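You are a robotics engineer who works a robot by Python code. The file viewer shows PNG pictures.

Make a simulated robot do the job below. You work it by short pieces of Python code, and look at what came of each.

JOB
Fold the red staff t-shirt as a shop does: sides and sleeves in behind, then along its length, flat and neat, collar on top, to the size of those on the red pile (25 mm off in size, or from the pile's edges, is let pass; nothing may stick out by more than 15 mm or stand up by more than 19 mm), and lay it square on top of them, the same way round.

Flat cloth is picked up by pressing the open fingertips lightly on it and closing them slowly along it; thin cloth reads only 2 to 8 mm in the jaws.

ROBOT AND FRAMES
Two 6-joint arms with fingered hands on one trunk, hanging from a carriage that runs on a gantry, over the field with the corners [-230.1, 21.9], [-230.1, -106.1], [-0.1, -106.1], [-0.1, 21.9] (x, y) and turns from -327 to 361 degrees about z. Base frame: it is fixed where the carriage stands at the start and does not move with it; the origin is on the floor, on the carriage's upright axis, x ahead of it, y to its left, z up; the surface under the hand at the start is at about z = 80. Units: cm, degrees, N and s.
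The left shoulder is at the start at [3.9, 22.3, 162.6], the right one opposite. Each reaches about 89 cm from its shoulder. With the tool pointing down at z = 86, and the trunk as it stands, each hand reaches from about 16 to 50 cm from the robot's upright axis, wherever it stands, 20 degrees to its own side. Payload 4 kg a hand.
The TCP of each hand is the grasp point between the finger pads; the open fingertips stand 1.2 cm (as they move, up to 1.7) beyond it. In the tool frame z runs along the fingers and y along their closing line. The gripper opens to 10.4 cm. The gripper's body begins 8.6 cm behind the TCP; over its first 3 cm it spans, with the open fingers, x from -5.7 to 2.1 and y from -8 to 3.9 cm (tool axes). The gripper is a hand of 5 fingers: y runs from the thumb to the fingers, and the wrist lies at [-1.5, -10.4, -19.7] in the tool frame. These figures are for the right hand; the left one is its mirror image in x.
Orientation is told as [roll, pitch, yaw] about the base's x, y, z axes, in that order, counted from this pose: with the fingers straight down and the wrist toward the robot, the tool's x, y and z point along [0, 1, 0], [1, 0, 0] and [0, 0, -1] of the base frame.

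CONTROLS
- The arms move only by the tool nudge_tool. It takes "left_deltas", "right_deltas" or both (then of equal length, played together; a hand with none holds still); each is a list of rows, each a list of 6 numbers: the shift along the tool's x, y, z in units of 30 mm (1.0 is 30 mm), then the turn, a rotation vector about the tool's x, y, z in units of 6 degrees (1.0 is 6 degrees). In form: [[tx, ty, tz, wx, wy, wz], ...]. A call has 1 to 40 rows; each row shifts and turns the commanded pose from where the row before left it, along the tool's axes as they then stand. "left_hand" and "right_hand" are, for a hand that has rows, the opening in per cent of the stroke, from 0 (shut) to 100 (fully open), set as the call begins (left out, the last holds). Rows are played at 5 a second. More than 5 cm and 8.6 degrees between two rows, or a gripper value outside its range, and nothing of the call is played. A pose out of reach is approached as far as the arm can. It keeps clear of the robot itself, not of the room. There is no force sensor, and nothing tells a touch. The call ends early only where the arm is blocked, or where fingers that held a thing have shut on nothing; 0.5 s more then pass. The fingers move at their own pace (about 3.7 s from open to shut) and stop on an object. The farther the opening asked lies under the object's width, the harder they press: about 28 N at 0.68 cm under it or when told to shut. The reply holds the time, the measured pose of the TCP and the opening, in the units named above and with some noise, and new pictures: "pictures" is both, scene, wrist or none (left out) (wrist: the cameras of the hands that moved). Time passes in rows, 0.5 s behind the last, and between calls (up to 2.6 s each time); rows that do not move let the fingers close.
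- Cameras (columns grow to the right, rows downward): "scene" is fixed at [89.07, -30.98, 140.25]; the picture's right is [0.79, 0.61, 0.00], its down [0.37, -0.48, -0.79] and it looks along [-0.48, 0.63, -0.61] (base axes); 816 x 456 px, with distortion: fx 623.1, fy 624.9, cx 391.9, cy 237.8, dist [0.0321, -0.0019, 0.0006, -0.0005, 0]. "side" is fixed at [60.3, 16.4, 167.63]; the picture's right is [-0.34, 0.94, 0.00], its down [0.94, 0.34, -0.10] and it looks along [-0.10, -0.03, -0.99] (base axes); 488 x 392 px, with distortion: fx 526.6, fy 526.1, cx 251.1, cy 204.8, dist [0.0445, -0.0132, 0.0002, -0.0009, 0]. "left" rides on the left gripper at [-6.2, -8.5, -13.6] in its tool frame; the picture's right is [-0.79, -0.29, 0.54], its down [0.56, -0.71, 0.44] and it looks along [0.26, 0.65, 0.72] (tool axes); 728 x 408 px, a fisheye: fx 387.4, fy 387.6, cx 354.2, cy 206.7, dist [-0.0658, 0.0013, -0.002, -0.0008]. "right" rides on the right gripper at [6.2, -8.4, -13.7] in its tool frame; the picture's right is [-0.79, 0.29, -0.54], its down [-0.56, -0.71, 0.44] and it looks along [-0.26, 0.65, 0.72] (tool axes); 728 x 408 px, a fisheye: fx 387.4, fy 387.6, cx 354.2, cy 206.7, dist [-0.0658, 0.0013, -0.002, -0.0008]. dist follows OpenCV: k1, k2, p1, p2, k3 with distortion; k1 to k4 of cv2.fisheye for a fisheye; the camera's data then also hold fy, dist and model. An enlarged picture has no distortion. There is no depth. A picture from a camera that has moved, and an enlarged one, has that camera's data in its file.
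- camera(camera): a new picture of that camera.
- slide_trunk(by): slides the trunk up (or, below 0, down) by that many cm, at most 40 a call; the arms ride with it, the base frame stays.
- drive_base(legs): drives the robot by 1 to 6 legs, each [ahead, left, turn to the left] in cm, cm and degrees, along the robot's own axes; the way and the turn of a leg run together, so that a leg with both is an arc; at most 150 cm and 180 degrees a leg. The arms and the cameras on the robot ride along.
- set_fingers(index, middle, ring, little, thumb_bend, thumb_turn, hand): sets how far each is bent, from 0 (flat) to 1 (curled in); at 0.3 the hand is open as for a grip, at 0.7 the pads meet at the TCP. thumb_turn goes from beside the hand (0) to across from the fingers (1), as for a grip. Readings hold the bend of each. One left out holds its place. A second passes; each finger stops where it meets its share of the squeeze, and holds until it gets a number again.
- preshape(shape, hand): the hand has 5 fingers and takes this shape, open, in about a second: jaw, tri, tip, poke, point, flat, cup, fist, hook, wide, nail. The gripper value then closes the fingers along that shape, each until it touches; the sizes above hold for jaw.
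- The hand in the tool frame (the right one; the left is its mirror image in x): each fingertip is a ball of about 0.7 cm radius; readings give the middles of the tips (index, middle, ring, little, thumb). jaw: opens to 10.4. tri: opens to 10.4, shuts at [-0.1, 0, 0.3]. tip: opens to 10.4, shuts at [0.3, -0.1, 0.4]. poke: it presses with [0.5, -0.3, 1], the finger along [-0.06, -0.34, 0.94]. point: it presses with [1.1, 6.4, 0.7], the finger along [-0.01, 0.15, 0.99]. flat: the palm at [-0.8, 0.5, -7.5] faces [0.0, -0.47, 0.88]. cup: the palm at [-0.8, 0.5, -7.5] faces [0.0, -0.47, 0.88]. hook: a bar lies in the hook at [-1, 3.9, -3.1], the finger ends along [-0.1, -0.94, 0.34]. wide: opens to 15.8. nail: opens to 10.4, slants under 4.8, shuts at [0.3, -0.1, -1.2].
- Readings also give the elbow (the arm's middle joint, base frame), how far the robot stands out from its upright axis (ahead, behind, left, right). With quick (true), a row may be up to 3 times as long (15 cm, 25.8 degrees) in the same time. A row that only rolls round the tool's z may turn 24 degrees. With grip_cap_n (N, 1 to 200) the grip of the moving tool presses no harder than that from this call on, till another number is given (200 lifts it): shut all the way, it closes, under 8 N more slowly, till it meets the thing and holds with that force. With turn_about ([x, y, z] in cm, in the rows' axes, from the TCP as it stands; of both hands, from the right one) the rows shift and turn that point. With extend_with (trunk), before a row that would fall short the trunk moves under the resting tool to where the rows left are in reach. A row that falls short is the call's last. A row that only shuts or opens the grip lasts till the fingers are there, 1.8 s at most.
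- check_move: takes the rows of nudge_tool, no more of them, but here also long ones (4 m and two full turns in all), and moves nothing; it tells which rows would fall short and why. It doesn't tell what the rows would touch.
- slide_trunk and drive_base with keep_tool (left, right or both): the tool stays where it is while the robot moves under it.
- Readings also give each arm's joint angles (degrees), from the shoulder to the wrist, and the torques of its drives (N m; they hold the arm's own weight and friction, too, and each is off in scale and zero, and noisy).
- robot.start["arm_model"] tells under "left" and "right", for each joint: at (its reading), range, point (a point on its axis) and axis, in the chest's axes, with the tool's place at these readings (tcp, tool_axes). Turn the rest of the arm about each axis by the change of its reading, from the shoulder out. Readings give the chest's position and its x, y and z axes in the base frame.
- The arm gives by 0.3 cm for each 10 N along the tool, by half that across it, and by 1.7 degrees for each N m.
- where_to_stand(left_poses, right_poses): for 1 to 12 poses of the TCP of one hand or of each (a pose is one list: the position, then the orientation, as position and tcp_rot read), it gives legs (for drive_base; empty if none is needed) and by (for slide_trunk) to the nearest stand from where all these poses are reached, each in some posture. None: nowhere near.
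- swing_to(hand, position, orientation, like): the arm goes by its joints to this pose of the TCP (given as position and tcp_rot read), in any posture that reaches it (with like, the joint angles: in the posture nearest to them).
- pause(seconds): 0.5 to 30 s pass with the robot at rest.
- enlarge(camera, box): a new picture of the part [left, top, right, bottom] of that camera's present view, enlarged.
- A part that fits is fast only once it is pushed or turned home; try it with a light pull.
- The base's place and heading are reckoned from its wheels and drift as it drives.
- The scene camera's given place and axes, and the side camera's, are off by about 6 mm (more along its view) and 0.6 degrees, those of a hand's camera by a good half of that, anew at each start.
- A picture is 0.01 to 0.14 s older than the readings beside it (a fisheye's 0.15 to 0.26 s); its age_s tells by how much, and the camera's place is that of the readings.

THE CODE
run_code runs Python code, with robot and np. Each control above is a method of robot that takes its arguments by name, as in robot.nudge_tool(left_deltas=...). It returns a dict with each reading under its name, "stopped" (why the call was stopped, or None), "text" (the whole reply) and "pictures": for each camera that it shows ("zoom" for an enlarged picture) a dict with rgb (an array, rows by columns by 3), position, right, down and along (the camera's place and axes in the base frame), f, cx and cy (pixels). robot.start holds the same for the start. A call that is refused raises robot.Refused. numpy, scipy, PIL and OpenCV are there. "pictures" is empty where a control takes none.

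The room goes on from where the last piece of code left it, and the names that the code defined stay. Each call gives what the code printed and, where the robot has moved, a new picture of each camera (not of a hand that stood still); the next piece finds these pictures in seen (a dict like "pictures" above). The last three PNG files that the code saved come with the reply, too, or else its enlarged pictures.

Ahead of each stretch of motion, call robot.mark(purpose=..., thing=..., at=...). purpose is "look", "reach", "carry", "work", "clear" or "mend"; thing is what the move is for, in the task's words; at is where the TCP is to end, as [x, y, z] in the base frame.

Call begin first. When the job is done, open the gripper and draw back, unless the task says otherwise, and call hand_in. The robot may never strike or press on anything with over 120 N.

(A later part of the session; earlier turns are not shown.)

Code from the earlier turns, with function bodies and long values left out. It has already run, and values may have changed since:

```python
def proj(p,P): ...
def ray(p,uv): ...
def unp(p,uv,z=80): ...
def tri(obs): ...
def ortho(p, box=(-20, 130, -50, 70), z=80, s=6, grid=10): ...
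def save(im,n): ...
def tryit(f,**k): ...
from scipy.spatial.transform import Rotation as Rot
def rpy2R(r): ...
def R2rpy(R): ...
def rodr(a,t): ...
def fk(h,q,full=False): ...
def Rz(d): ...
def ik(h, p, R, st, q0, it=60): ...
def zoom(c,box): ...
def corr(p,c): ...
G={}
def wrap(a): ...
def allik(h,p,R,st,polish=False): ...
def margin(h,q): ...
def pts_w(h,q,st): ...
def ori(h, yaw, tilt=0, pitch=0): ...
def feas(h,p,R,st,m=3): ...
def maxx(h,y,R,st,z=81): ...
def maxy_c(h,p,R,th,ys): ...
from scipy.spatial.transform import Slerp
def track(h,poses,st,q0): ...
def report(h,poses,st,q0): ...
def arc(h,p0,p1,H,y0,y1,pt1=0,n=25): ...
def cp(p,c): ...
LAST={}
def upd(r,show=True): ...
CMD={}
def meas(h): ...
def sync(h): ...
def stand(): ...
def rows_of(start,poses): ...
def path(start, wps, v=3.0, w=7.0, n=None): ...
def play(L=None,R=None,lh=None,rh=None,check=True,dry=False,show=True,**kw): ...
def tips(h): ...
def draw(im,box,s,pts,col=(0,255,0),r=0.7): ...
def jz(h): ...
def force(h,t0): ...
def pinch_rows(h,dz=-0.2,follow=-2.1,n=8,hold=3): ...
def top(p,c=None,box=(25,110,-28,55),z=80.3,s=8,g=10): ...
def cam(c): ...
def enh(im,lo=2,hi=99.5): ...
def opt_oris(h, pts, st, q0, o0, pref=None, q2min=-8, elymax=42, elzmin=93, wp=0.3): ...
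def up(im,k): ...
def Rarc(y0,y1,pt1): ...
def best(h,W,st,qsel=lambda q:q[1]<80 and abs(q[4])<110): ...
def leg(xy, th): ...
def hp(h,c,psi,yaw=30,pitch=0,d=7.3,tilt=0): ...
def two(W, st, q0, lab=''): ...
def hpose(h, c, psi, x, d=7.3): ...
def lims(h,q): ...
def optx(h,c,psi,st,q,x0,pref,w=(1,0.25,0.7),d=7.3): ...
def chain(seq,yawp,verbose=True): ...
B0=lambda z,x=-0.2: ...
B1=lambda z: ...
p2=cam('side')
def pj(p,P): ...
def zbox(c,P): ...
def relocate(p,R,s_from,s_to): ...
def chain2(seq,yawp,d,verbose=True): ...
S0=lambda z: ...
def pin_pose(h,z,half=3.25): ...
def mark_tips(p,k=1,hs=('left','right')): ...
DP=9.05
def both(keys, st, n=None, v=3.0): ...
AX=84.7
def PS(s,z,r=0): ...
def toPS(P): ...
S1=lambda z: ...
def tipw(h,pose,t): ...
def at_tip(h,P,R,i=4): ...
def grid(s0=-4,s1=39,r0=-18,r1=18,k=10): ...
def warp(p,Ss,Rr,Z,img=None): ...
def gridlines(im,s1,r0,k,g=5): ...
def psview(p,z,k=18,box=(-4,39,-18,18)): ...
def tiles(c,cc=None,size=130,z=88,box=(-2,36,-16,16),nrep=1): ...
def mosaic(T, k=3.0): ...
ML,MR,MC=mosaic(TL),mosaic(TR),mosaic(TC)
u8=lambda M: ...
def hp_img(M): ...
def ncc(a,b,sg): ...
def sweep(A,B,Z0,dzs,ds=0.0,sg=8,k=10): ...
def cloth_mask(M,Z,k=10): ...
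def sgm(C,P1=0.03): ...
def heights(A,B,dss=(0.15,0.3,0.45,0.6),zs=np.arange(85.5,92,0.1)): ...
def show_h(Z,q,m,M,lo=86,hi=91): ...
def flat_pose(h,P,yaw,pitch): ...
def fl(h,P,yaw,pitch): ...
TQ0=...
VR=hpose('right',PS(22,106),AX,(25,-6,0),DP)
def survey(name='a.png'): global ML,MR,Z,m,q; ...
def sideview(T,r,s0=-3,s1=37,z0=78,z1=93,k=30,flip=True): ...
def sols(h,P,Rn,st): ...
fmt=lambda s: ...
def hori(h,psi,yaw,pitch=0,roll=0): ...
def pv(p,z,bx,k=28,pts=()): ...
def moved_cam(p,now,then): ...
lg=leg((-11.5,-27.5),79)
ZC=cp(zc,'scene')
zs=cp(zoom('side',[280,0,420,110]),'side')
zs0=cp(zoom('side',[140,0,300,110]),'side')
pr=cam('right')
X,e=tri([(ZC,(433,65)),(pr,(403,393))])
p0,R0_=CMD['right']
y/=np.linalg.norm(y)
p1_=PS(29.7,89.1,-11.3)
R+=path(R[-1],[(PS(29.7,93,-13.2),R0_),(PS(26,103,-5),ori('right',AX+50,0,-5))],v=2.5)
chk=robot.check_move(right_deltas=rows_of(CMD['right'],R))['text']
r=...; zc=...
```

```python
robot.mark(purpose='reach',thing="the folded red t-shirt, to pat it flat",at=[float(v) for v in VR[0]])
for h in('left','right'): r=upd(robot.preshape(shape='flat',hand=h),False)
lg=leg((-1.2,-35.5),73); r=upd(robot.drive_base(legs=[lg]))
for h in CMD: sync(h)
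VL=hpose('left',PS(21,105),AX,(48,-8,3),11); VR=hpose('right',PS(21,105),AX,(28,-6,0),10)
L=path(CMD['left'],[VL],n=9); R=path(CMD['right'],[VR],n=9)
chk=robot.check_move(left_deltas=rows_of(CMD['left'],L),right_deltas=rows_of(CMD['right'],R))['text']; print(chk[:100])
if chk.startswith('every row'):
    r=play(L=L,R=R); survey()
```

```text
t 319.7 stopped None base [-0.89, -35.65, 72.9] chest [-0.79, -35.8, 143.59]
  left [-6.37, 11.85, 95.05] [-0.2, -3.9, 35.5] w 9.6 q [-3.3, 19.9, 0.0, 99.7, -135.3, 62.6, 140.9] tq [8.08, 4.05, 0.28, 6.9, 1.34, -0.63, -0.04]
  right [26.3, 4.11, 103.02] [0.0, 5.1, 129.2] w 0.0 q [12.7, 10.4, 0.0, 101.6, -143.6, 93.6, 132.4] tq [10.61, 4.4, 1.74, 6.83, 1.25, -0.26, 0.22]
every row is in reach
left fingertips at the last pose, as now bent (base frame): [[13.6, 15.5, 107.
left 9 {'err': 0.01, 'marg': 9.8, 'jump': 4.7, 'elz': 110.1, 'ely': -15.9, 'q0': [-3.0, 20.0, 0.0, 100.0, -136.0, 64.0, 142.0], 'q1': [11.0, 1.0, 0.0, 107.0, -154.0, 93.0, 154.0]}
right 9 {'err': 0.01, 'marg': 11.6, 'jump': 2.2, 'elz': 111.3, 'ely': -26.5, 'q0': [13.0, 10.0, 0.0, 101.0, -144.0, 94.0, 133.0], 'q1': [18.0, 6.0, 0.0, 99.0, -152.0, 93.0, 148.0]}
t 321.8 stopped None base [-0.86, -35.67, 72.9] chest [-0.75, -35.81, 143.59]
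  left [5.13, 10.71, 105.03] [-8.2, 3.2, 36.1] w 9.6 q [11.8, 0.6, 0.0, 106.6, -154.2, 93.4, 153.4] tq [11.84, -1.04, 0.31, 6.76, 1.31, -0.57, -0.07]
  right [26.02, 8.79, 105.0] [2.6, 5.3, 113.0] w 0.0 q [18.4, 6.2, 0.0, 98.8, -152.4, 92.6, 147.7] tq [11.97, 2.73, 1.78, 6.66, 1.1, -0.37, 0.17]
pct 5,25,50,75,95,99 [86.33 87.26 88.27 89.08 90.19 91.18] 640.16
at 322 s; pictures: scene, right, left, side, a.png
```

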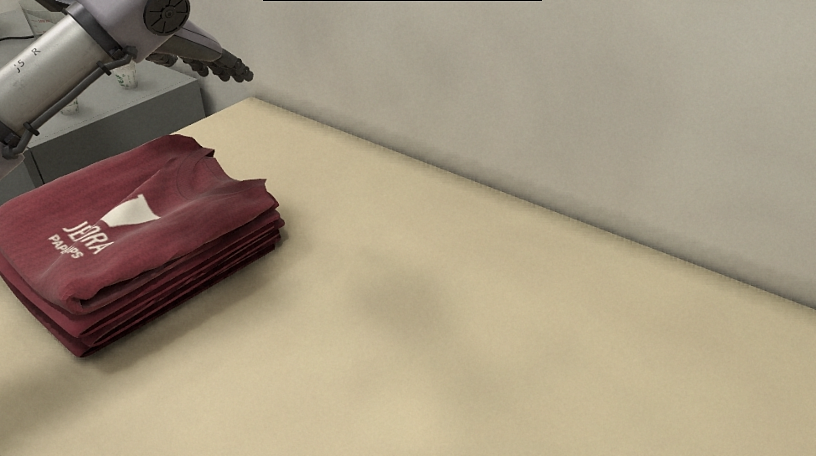

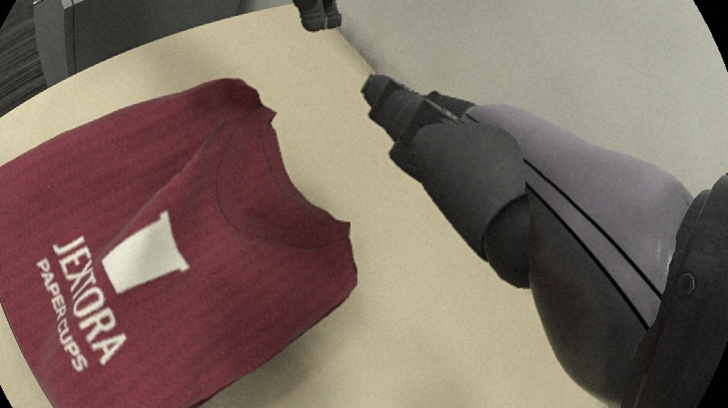

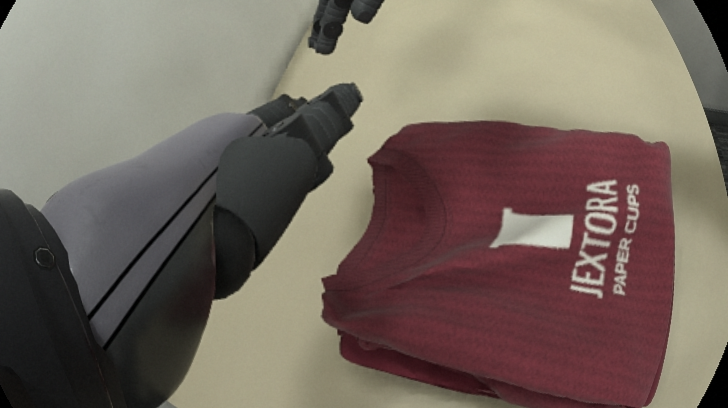

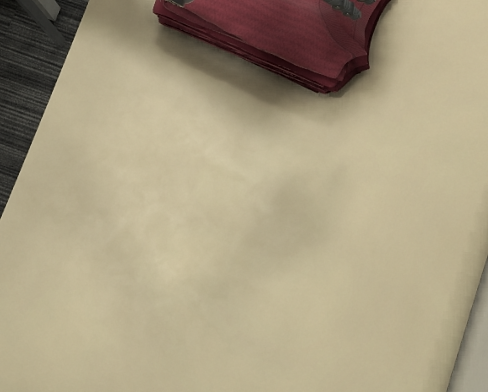

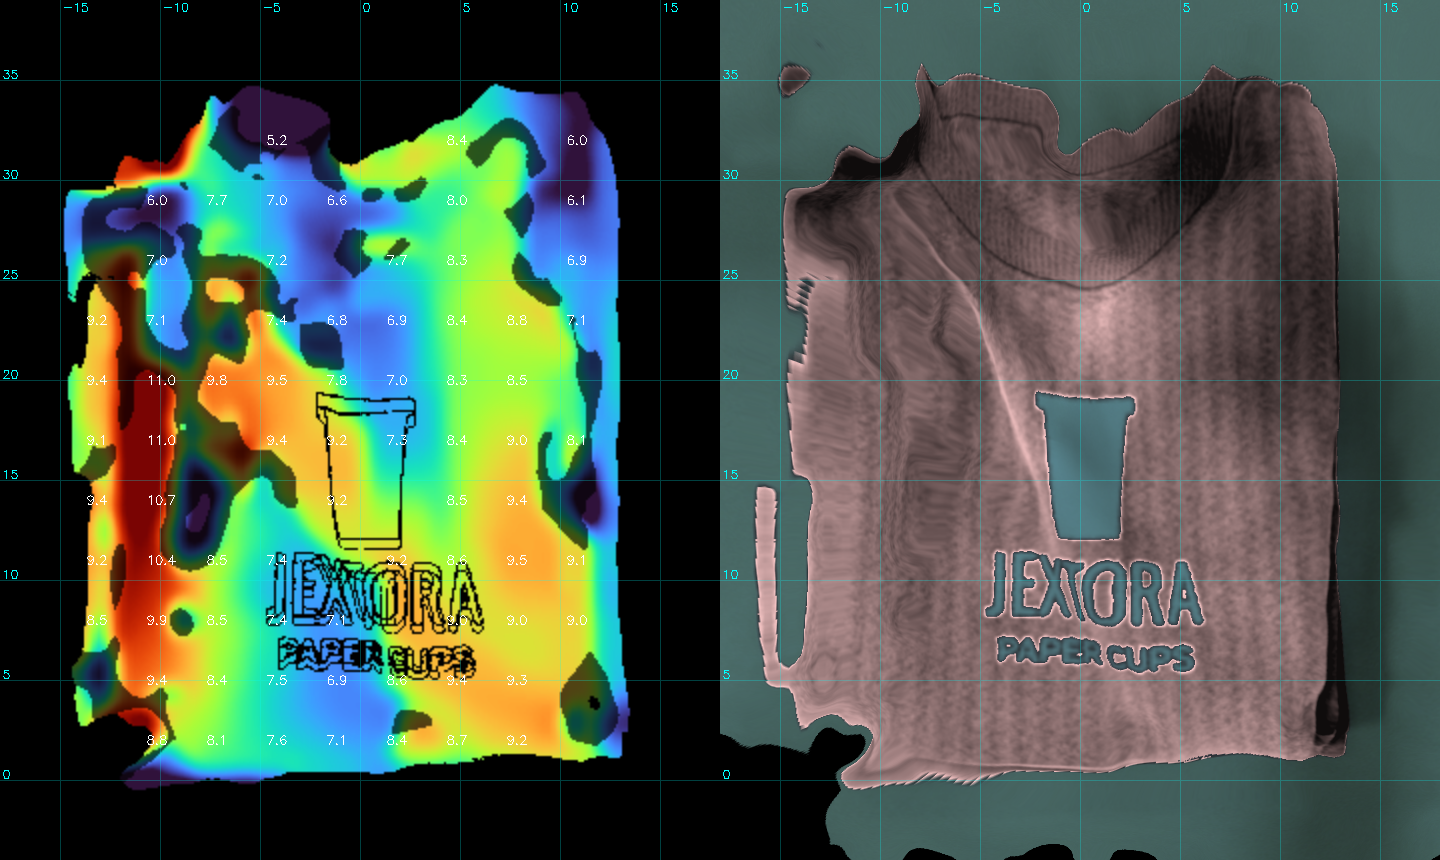

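```python
TM={'left':np.array([1.04,10.76,-1.96]),'right':np.array([-1.03,10.66,-1.97])}
def fl(h,P,yaw,pitch):
    Rn=ori(h,AX-G[h]['sg']*yaw,0,pitch); return np.asarray(P,float)-Rn@TM[h],Rn
st=stand()
for h,rr,yw in(('left',-4.5,75),('right',3.0,55),('right',3.0,70)):
    for s in (5,11,17,23,30):
        out=[]
        for z in (86.7,92):
            S_=sols(h,*fl(h,PS(s,z,rr),yw,21),st); out.append([(q[[0,1,3,4,5,6]].round(0).astype(int).tolist(),pts_w(h,q,st)[[3,5]].round(0).tolist()) for q in S_])
        print(h,yw,s,out[0],[o[0] for o in out[1]])
```

```text
left 75 5 [([-23, 2, 78, -104, 52, 69], [[-25.0, -35.0, 111.0], [-16.0, -10.0, 96.0]])] [[-27, 3, 92, -109, 55, 80]]
left 75 11 [([-14, 4, 72, -104, 54, 72], [[-25.0, -30.0, 110.0], [-15.0, -4.0, 96.0]])] [[-17, 5, 86, -110, 57, 83]]
left 75 17 [([-5, 5, 63, -104, 55, 72], [[-23.0, -24.0, 109.0], [-15.0, 2.0, 96.0]])] [[-8, 6, 77, -109, 58, 84]]
left 75 23 [([6, 5, 52, -103, 56, 70], [[-22.0, -18.0, 110.0], [-14.0, 8.0, 96.0]])] [[2, 7, 67, -108, 59, 83]]
left 75 30 [([21, 6, 30, -99, 56, 62], [[-20.0, -10.0, 113.0], [-13.0, 15.0, 96.0]])] [[15, 7, 50, -106, 60, 78]]
right 55 5 [([-18, 15, 72, -91, 59, 65], [[28.0, -48.0, 111.0], [38.0, -23.0, 96.0]])] [[-22, 19, 85, -93, 59, 76]]
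right 55 11 [([-9, 13, 65, -96, 61, 68], [[29.0, -43.0, 110.0], [38.0, -17.0, 96.0]])] [[-12, 16, 79, -98, 62, 79]]
right 55 17 [([1, 11, 56, -99, 61, 68], [[29.0, -37.0, 110.0], [39.0, -11.0, 96.0]])] [[-3, 13, 70, -102, 64, 80]]
right 55 23 [([12, 9, 42, -100, 61, 65], [[30.0, -30.0, 111.0], [39.0, -5.0, 96.0]])] [[8, 10, 59, -105, 64, 78]]
right 55 30 [] [[22, 7, 40, -106, 62, 73]]
right 70 5 [([-7, 17, 62, -98, 74, 60], [[31.0, -42.0, 111.0], [41.0, -17.0, 96.0]])] [[-11, 20, 76, -97, 75, 70]]
right 70 11 [([3, 14, 52, -101, 75, 60], [[31.0, -36.0, 110.0], [42.0, -11.0, 96.0]])] [[-1, 17, 67, -102, 77, 71]]
right 70 17 [([15, 12, 38, -104, 74, 57], [[32.0, -30.0, 112.0], [42.0, -5.0, 96.0]])] [[10, 14, 56, -105, 78, 70]]
right 70 23 [] [[22, 11, 40, -108, 77, 65]]
right 70 30 [] []
at 322 s; pictures: none, as the robot has not moved
```

```python
PL=lambda s,z,r=-5.0,yw=75,pt=21: fl('left',PS(s,z,r),yw,pt)
PR=lambda s,z,r=3.0,yw=55,pt=21: fl('right',PS(s,z,r),yw,pt)
L=path(CMD['left'],[PL(10,96,-6,70,17),PL(6,92,-5)],n=14); R=path(CMD['right'],[PR(12,96,4,50,17),PR(8.5,92)],n=14)
L2=path(L[-1],[PL(6,86.6)],n=6); R2=path(R[-1],[PR(8.5,86.8)],n=6)
chk=robot.check_move(left_deltas=rows_of(CMD['left'],L+L2),right_deltas=rows_of(CMD['right'],R+R2))['text']; print(chk[:100])
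def stat():
    for h in('left','right'): print(h,'F',force(h,TQ0[h])[0],[toPS(t).tolist() for t in tips(h)],(meas(h)[0]-CMD[h][0]).round(2))
if chk.startswith('every row'):
    robot.mark(purpose='work',thing="pat the folded red t-shirt flat",at=[float(v) for v in R2[-1][0]])
    r=play(L=L,R=R,show=False); TQ0={h:LAST[h+'_joint torques'] for h in('left','right')}
    r=play(L=L2,R=R2); stat()
```

```text
every row is in reach
left fingertips at the last pose, as now bent (base frame): [[8.9, -7.5, 86.7]
left 14 {'err': 0.01, 'marg': 11.1, 'jump': 8.8, 'elz': 109.3, 'ely': -16.7, 'q0': [10.0, 2.0, 0.0, 108.0, -153.0, 92.0, 153.0], 'q1': [-25.0, 4.0, 0.0, 91.0, -109.0, 55.0, 81.0]}
right 14 {'err': 0.02, 'marg': 13.1, 'jump': 8.7, 'elz': 110.6, 'ely': -27.4, 'q0': [17.0, 7.0, 0.0, 100.0, -151.0, 92.0, 147.0], 'q1': [-16.0, 17.0, 0.0, 82.0, -96.0, 61.0, 78.0]}
left 6 {'err': 0.02, 'marg': 25.8, 'jump': 3.4, 'elz': 110.5, 'ely': -34.4, 'q0': [-25.0, 4.0, 0.0, 90.0, -108.0, 55.0, 80.0], 'q1': [-22.0, 3.0, 0.0, 77.0, -104.0, 53.0, 69.0]}
right 6 {'err': 0.01, 'marg': 37.2, 'jump': 3.3, 'elz': 110.4, 'ely': -45.3, 'q0': [-16.0, 17.0, 0.0, 81.0, -96.0, 61.0, 77.0], 'q1': [-13.0, 14.0, 0.0, 69.0, -94.0, 60.0, 67.0]}
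t 327.5 stopped None base [-0.86, -35.67, 72.9] chest [-0.74, -35.8, 143.61]
  left [0.69, -7.31, 81.26] [0.5, -22.1, 9.5] w 9.6 q [-21.8, 2.8, 0.0, 77.4, -102.2, 52.9, 67.6] tq [-0.61, 0.71, 0.31, 2.94, -0.13, -0.37, 0.09]
  right [24.35, -9.73, 81.47] [-0.6, -21.8, 139.8] w 0.0 q [-13.3, 14.4, 0.0, 69.0, -92.7, 59.8, 66.1] tq [0.44, 6.68, 1.72, 2.85, -0.26, -0.05, 0.31]
left F 8.7 [[3.3, -5.6, 87.2], [5.9, -5.1, 87.3], [8.1, -6.7, 87.4], [9.8, -9.8, 87.4], [-0.4, -9.2, 87.7]] [0.05 0.1  0.35]
right F 9.0 [[5.8, 2.5, 87.4], [8.5, 3.2, 87.4], [10.0, 5.4, 87.7], [10.6, 8.8, 87.9], [1.1, 4.8, 88.0]] [0.09 0.1  0.33]
at 328 s; pictures: scene, right, left, side
```

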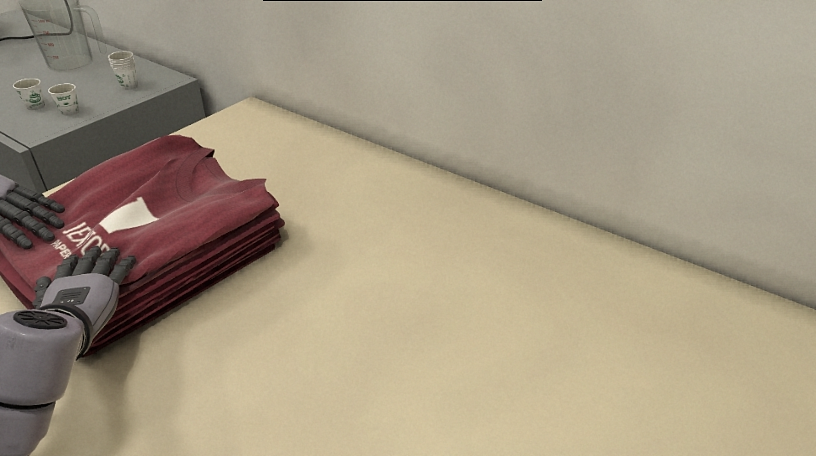

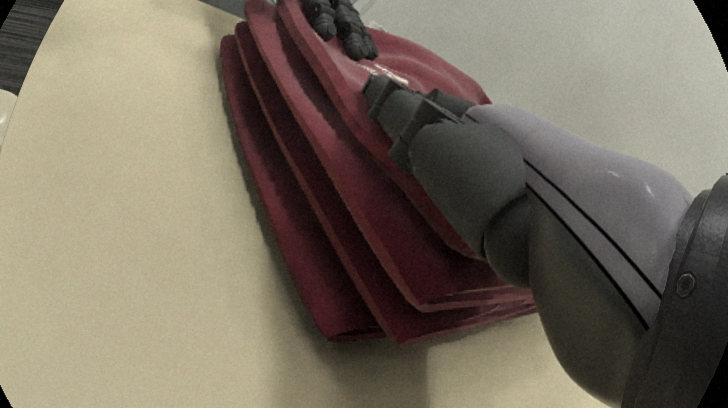

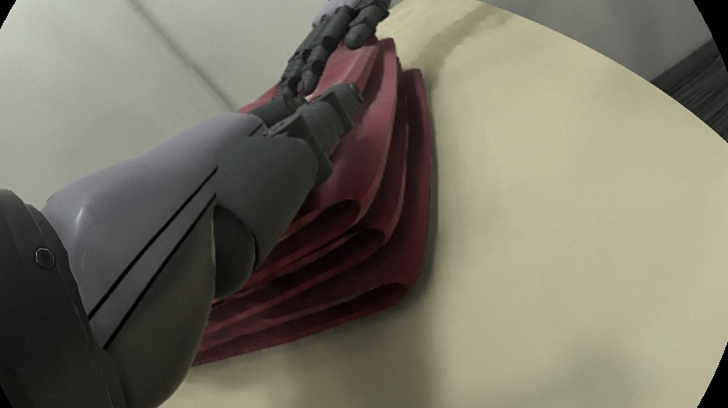

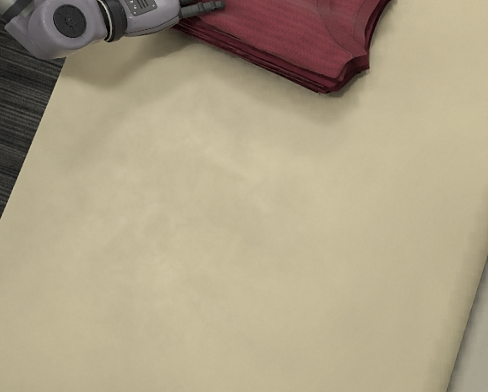

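```python
def hop(a,b,up,n=10,hold=1):
    # lift straight, cross over, set down straight
    u=np.array([0,0,up]); mid=((a[0]+b[0])/2+u*1.1,Slerp([0,1],Rot.from_matrix([a[1],b[1]]))(0.5).as_matrix())
    return path(a,[(a[0]+u*0.75,a[1]),mid,(b[0]+u*0.8,b[1]),b],n=n)+[b]*hold
def pats(LL,RR,up=5.0,**kw):
    L=[];R=[];a=CMD['left'];b=CMD['right']
    for pl_,pr_ in zip(LL,RR):
        L+=hop(a,pl_,up); R+=hop(b,pr_,up); a,b=pl_,pr_
    chk=robot.check_move(left_deltas=rows_of(CMD['left'],L),right_deltas=rows_of(CMD['right'],R))['text']; print(len(L),chk[:200])
    if chk.startswith('every row'): play(L=L,R=R,show=False,**kw); print(LAST['stopped']); stat()
pats([PL(12,86.6),PL(18,86.6)],[PR(14,86.7),PR(19.5,86.6)])
```

```text
22 every row is in reach
left fingertips at the last pose, as now bent (base frame): [[9.9, 4.4, 86.7], [10.7, 7.1, 86.5], [9.3, 9.4, 86.7], [6.3, 11.3, 87.1], [6.0, 1.1, 87.4]]
right fingertips at the l
left 22 {'err': 0.02, 'marg': 26.0, 'jump': 4.5, 'elz': 109.2, 'ely': -23.4, 'q0': [-22.0, 3.0, 0.0, 79.0, -104.0, 53.0, 70.0], 'q1': [-3.0, 5.0, 0.0, 62.0, -103.0, 55.0, 72.0]}
right 22 {'err': 0.02, 'marg': 32.8, 'jump': 4.9, 'elz': 109.8, 'ely': -34.2, 'q0': [-13.0, 15.0, 0.0, 70.0, -94.0, 60.0, 69.0], 'q1': [6.0, 10.0, 0.0, 51.0, -100.0, 61.0, 67.0]}
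None
left F 7.6 [[15.4, -5.6, 87.3], [18.0, -5.1, 87.4], [20.2, -6.7, 87.6], [21.9, -9.8, 87.7], [11.9, -9.3, 87.9]] [0.09 0.17 0.45]
right F 8.2 [[16.9, 2.6, 87.3], [19.7, 3.0, 87.3], [21.1, 5.3, 87.6], [21.6, 8.7, 87.6], [12.3, 4.9, 87.8]] [0.02 0.18 0.46]
at 334 s; pictures: scene, right, left, side
```

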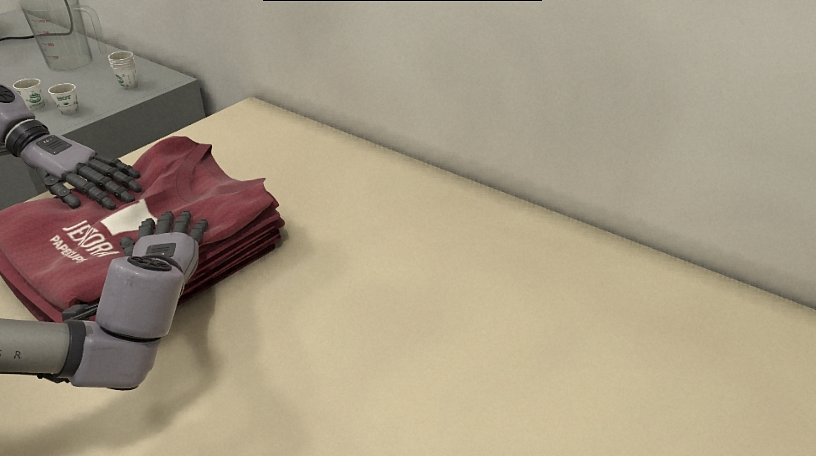

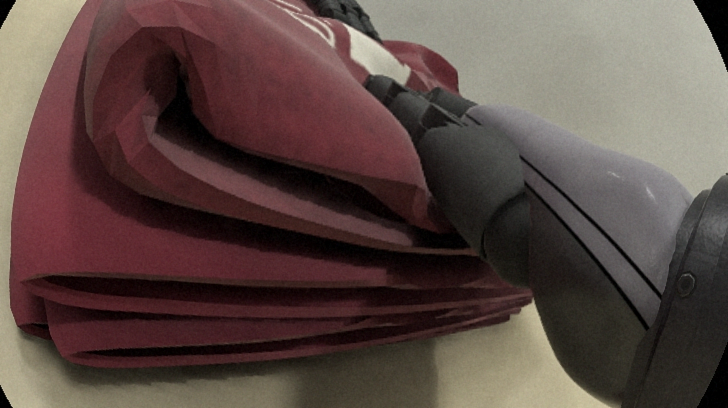

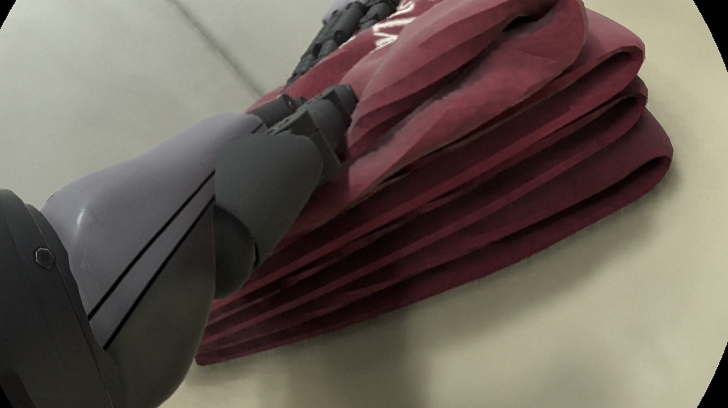

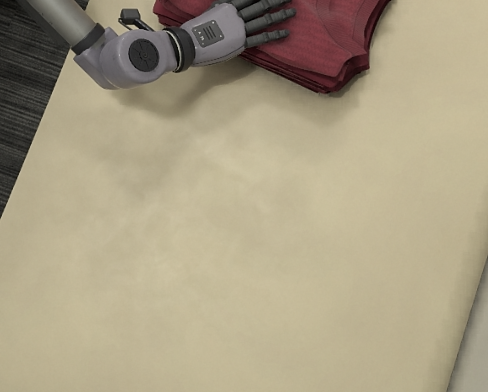

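```python
pats([PL(24,86.5),PL(30.5,86.3,-5.5,72)],[PR(25,86.5,3,50),PR(30.5,86.3,3.5,40,19)])
```

```text
22 every row is in reach
left fingertips at the last pose, as now bent (base frame): [[10.8, 16.9, 86.4], [11.3, 19.5, 86.3], [9.8, 21.8, 86.4], [6.8, 23.7, 86.9], [6.9, 13.4, 87.1]]
right fingertips at 
left 22 {'err': 0.01, 'marg': 21.6, 'jump': 6.3, 'elz': 109.2, 'ely': -11.0, 'q0': [-4.0, 6.0, 0.0, 64.0, -104.0, 56.0, 73.0], 'q1': [19.0, 6.0, 0.0, 32.0, -97.0, 54.0, 63.0]}
right 22 {'err': 0.02, 'marg': 26.7, 'jump': 5.2, 'elz': 110.0, 'ely': -28.1, 'q0': [5.0, 10.0, 0.0, 53.0, -100.0, 61.0, 69.0], 'q1': [15.0, 4.0, 0.0, 41.0, -102.0, 45.0, 73.0]}
None
left F 6.9 [[27.8, -5.9, 87.3], [30.6, -5.7, 87.2], [32.7, -7.3, 87.2], [34.1, -10.6, 87.0], [24.0, -9.4, 87.7]] [0.06 0.15 0.56]
right F 5.3 [[28.0, 2.4, 87.0], [30.7, 3.5, 87.0], [31.6, 6.0, 87.4], [31.0, 9.6, 87.4], [23.0, 3.4, 87.8]] [0.05 0.17 0.44]
at 343 s; pictures: scene, right, left, side
```

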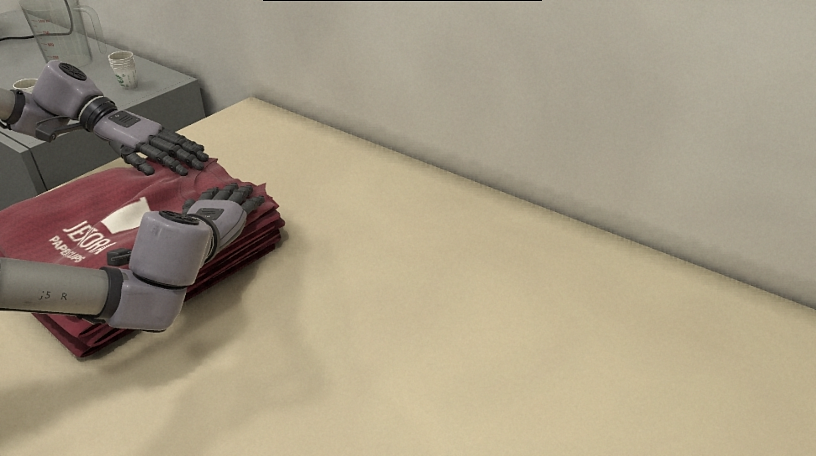

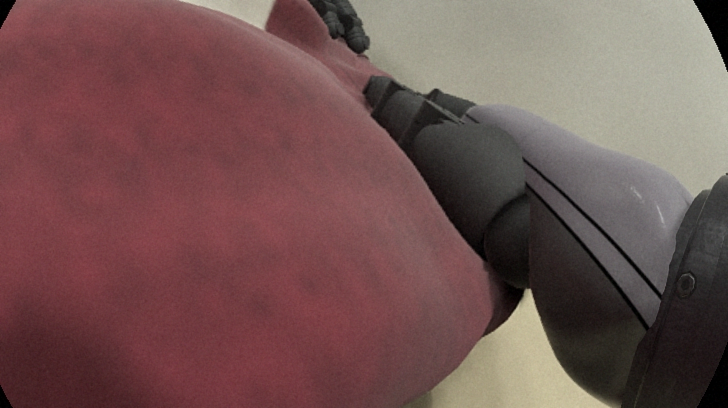

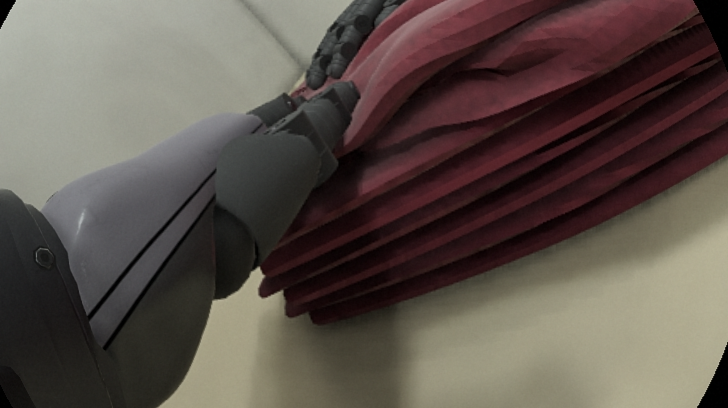

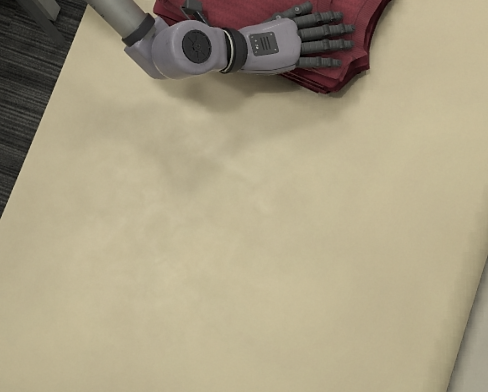

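```python
VL=hpose('left',PS(21,108),AX,(46,-10,3),DP); VR=hpose('right',PS(21,108),AX,(26,-8,0),7.5)
def to_view():
    L=path(CMD['left'],[(CMD['left'][0]+[0,0,5],CMD['left'][1]),VL],n=14); R=path(CMD['right'],[(CMD['right'][0]+[0,0,5],CMD['right'][1]),VR],n=14)
    chk=robot.check_move(left_deltas=rows_of(CMD['left'],L),right_deltas=rows_of(CMD['right'],R))['text']; print(chk[:100])
    if chk.startswith('every row'):
        robot.mark(purpose='clear',thing="lift off the folded red t-shirt",at=[float(v) for v in VR[0]])
        play(L=L,R=R,show=False); return True
if to_view():
    survey(); zc=zoom('scene',[0,110,310,370]); save(enh(zc['rgb']),'b.png')
```

```text
every row is in reach
left fingertips at the last pose, as now bent (base frame): [[15.4, 15.7, 110.
left 14 {'err': 0.0, 'marg': 5.4, 'jump': 11.2, 'elz': 110.5, 'ely': -11.6, 'q0': [18.0, 6.0, 0.0, 36.0, -99.0, 54.0, 66.0], 'q1': [15.0, -3.0, 0.0, 109.0, -159.0, 100.0, 157.0]}
right 14 {'err': 0.01, 'marg': 5.6, 'jump': 10.3, 'elz': 110.3, 'ely': -24.3, 'q0': [14.0, 4.0, 0.0, 44.0, -103.0, 46.0, 76.0], 'q1': [21.0, 1.0, 0.0, 102.0, -158.0, 100.0, 151.0]}
pct 5,25,50,75,95,99 [86.06 86.88 87.59 88.2  88.79 89.03] 859.13
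at 346 s; pictures: scene, right, left, side, a.png, b.png
```

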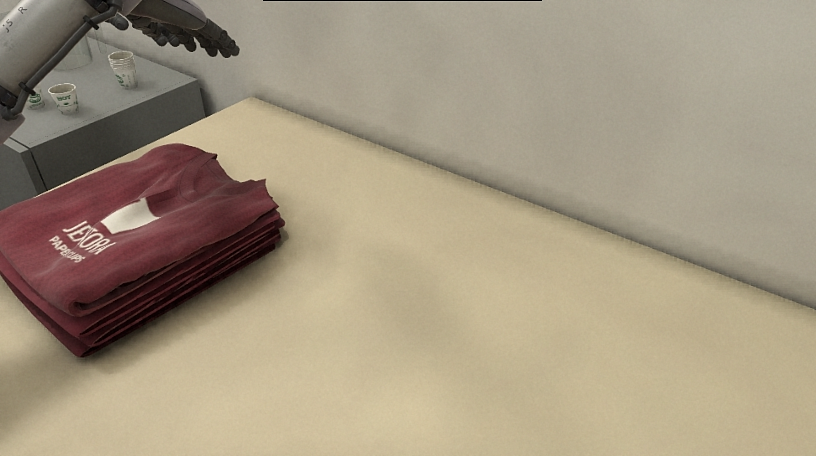

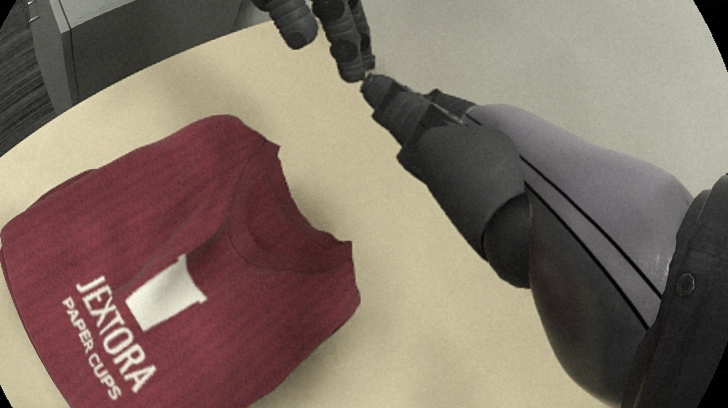

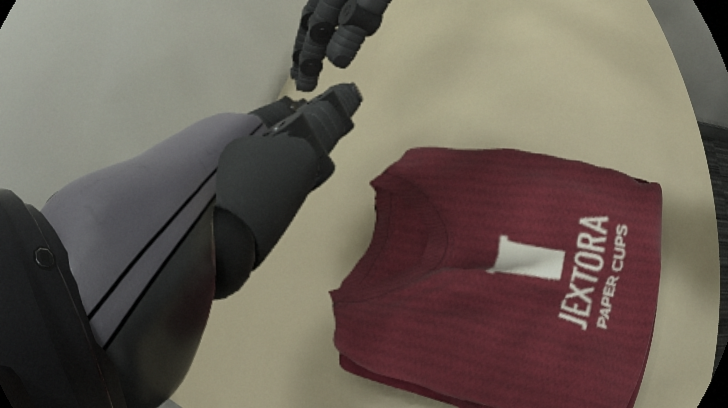

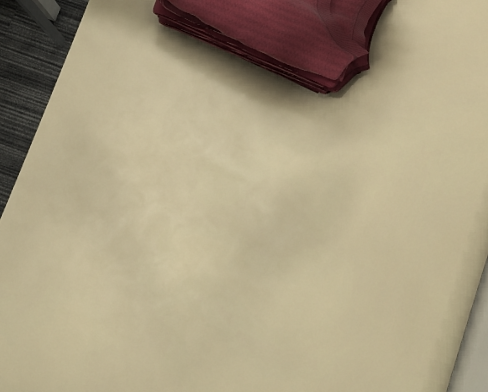

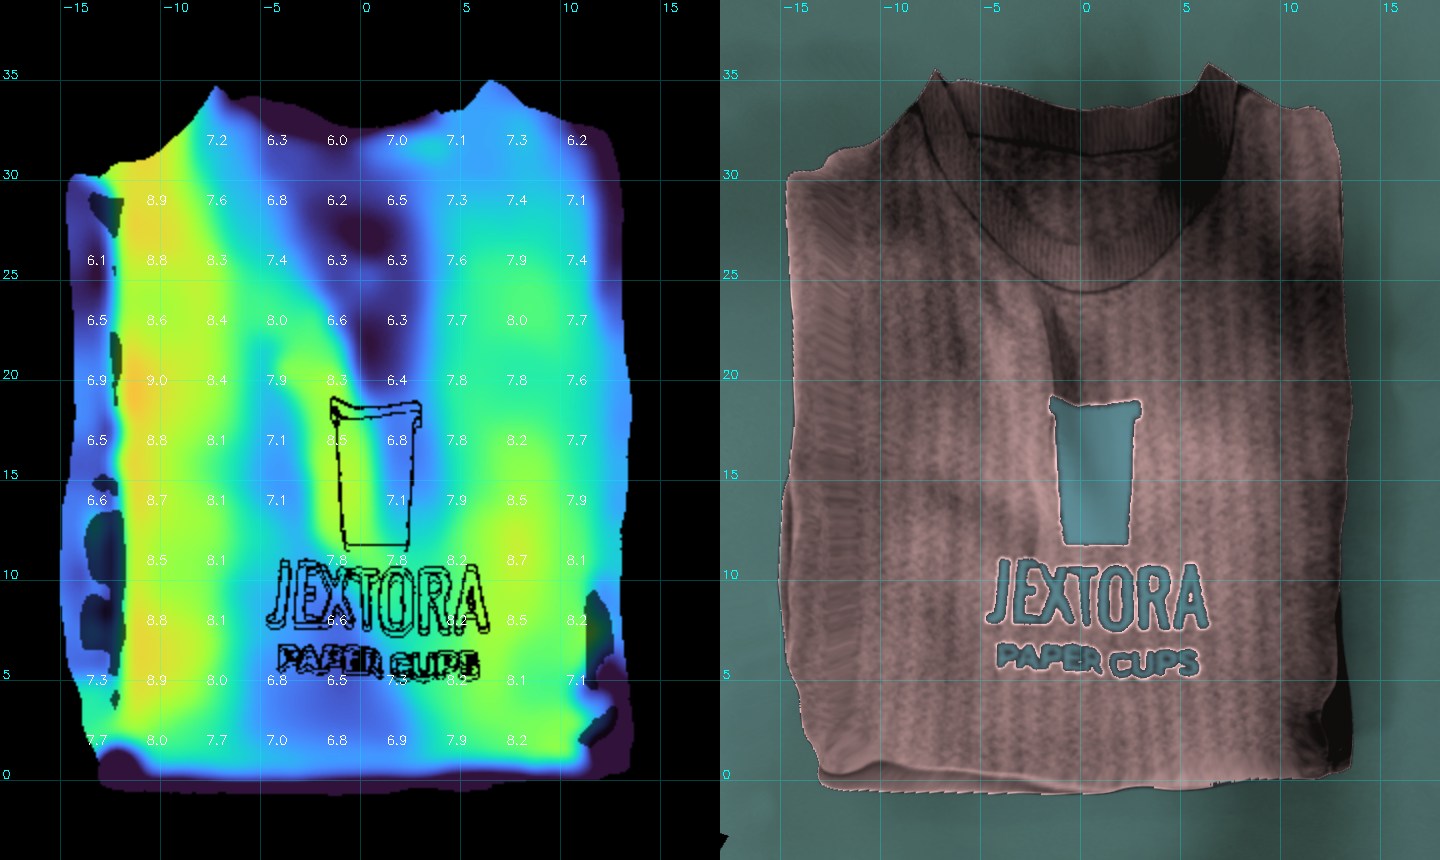

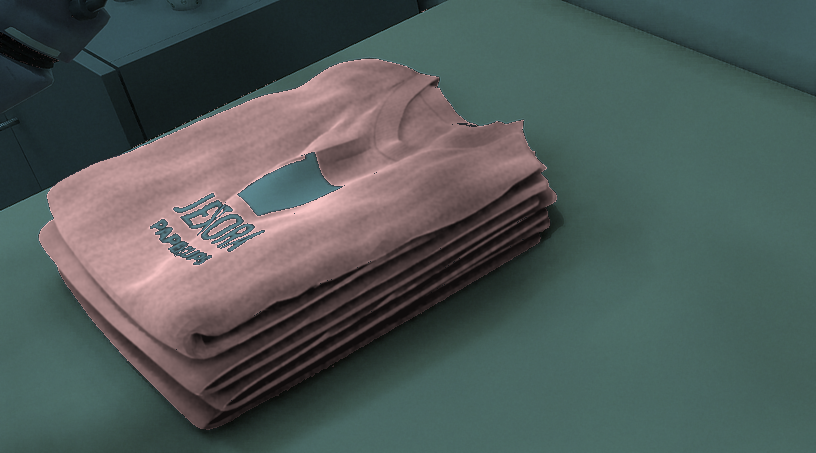

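```python
def plain(M,z,bx,k=22,g=2):
    U=u8(M) if M['rgb'].dtype!=np.uint8 else M; Ss_,Rr_=grid(*bx,k)
    im=U['rgb'].astype('f4'); m_=(im[...,0]>1.35*im[...,1]); lo,hi=np.percentile(im[m_].sum(1),[0.5,99.7]); gq=np.clip((im.sum(2)-lo)/(hi-lo),0,1)*235+15
    o=np.stack([gq,gq*.8,gq*.8],-1); o[~m_]=im[~m_]*[.4,.6,.7]
    return gridlines(warp(U,Ss_,Rr_,z,o.astype('u1'))[0],bx[1],bx[2],k,g)
print(toPS(ML['position']),toPS(MR['position']))
save(np.hstack([plain(ML,87,(-3,38,-19,-5)),plain(MR,87,(-3,38,-19,-5)),plain(ML,87,(-3,38,5,17)),plain(MR,87,(-3,38,5,17))]),'a.png')
```

```text
[ 13.2 -11.8 123.2] [ 12.6   5.7 123.1]
at 346 s; pictures: a.png
```

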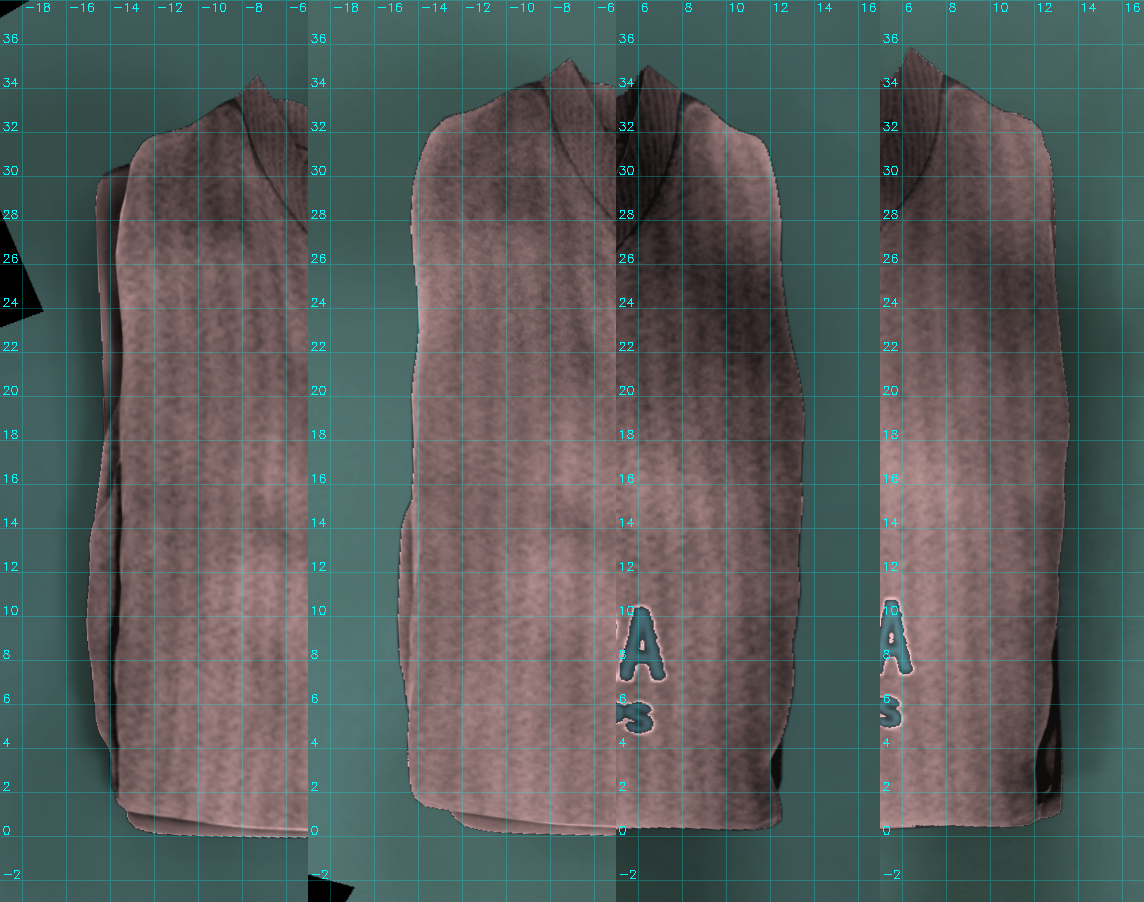

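```python
L=path(CMD['left'],[PL(13,97,-14,72,14),PL(10.5,89.5,-18,85,19),PL(10.2,86.7,-17.3,88,19)],n=17)
chk=robot.check_move(left_deltas=rows_of(CMD['left'],L))['text']; print(chk[:100])
qs,_=track('left',L,stand(),LAST['left_joint angles']); print(pts_w('left',qs[-1],stand())[3:].round(0).tolist())
if chk.startswith('every row'):
    robot.mark(purpose='work',thing="tuck in the red t-shirt's left edge",at=[float(v) for v in PL(10.2,86.6,-13.5,88,19)[0]])
    r=play(L=L); print([toPS(t).tolist() for t in tips('left')])
    pl=cam('left'); zl=zoom('left',[250,0,520,220]); pr=cam('right'); zr=zoom('right',[0,100,200,300])
    save(sideview([pl,zl],-14.5,k=30),'a.png'); save(enh(zr['rgb']),'b.png')
```

```text
every row is in reach
left fingertips at the last pose, as now bent (base frame): [[-3.6, -2.0, 86.8
[[-33.0, -24.0, 111.0], [-33.0, -18.0, 104.0], [-28.0, 2.0, 97.0], [-23.0, 2.0, 94.0], [-12.0, 0.0, 81.0]]
left 17 {'err': 0.0, 'marg': 7.0, 'jump': 9.9, 'elz': 109.5, 'ely': -15.3, 'q0': [14.0, -2.0, 0.0, 110.0, -157.0, 99.0, 156.0], 'q1': [-10.0, 20.0, 0.0, 65.0, -94.0, 69.0, 63.0]}
t 350.2 stopped None base [-0.86, -35.67, 72.9] chest [-0.74, -35.83, 143.59]
  left [-11.74, -0.0, 81.44] [0.0, -19.2, -3.5] w 9.6 q [-9.8, 20.1, 0.0, 64.8, -94.1, 69.8, 63.0] tq [4.93, 6.18, 0.38, 5.0, 1.27, 0.54, -0.06]
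  right [23.56, 8.9, 108.06] [3.6, 7.3, 111.2] w 9.6 q [20.9, 1.5, 0.0, 102.4, -157.9, 100.0, 151.5] tq [12.46, 2.23, 1.87, 6.41, 1.17, -0.39, 0.25]
[[7.5, -18.4, 86.9], [10.2, -17.4, 86.7], [12.5, -18.5, 86.9], [14.9, -21.2, 86.9], [4.8, -22.7, 87.7]]
at 350 s; pictures: scene, left, side, a.png, b.png
```

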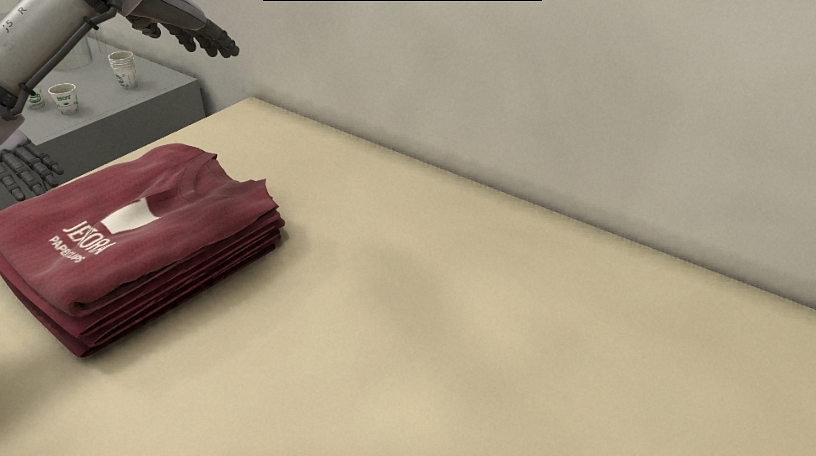

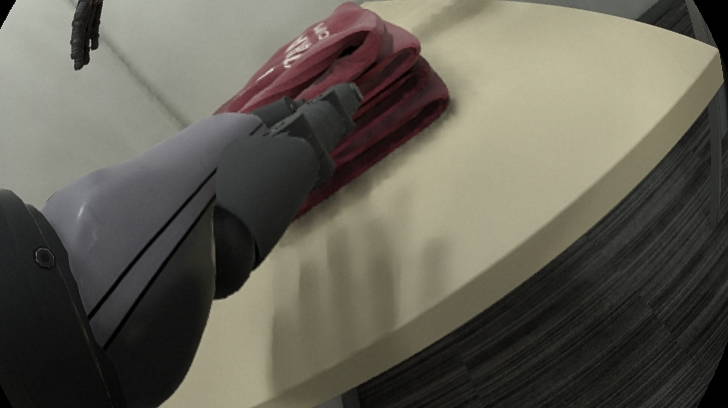

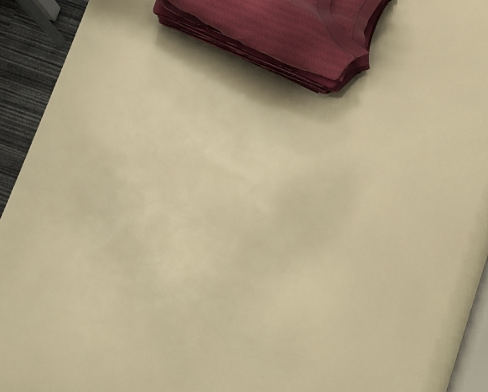

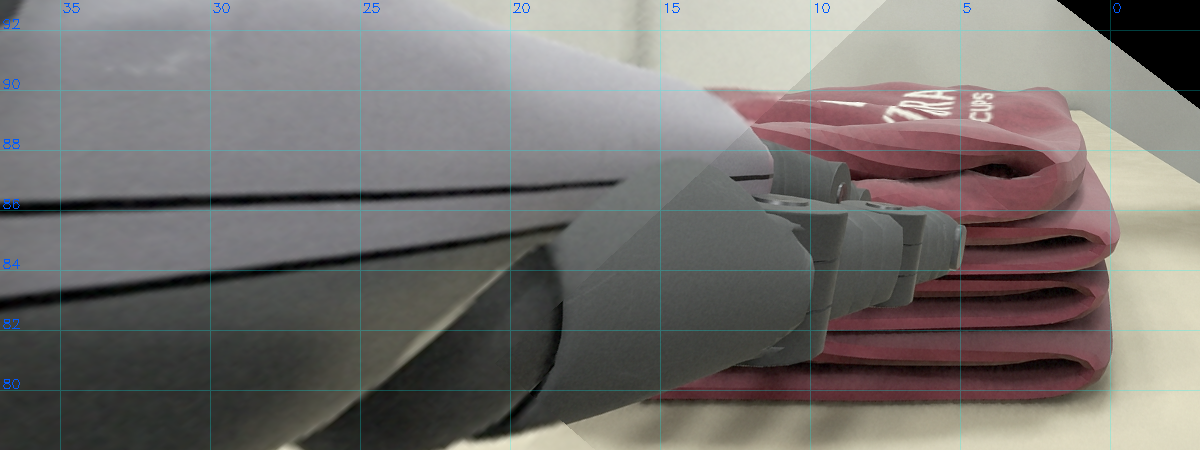

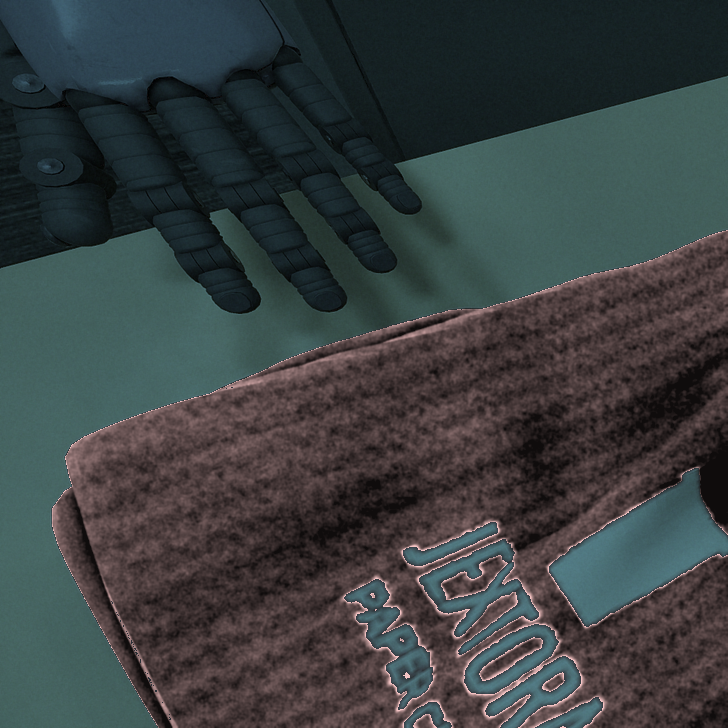

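```python
L=path(CMD['left'],[PL(10.2,86.5,-15.8,88,19),PL(10.2,86.55,-13.4,88,19)],n=7); L+=[L[-1]]
r=play(L=L,show=False); zr=zoom('right',[0,100,200,300]); a=enh(zr['rgb'])
L=path(CMD['left'],[PL(10.2,86.9,-16.8,88,19),PL(9.5,92.5,-14,86,15)],n=7)
r=play(L=L); zr=zoom('right',[0,100,200,300]); save(np.hstack([a,enh(zr['rgb'])]),'a.png')
```

```text
left 8 {'err': 0.01, 'marg': 38.9, 'jump': 1.0, 'elz': 110.4, 'ely': -24.5, 'q0': [-10.0, 20.0, 0.0, 65.0, -94.0, 69.0, 63.0], 'q1': [-9.0, 16.0, 0.0, 66.0, -99.0, 68.0, 65.0]}
left 7 {'err': 0.02, 'marg': 40.0, 'jump': 7.1, 'elz': 110.6, 'ely': -24.6, 'q0': [-9.0, 17.0, 0.0, 66.0, -98.0, 68.0, 65.0], 'q1': [-16.0, 21.0, 0.0, 87.0, -103.0, 67.0, 83.0]}
t 354.0 stopped None base [-0.86, -35.67, 72.9] chest [-0.74, -35.83, 143.59]
  left [-8.94, -1.38, 87.88] [0.2, -15.2, -1.3] w 9.6 q [-16.4, 21.3, 0.0, 87.3, -102.4, 67.1, 83.0] tq [4.14, 4.46, 0.31, 6.03, 1.51, 0.22, -0.08]
  right [23.57, 8.9, 108.06] [3.6, 7.3, 111.2] w 9.6 q [20.9, 1.5, 0.0, 102.4, -157.9, 100.0, 151.5] tq [11.98, 1.42, 1.93, 6.79, 1.1, -0.38, 0.23]
at 354 s; pictures: scene, left, side, a.png
```

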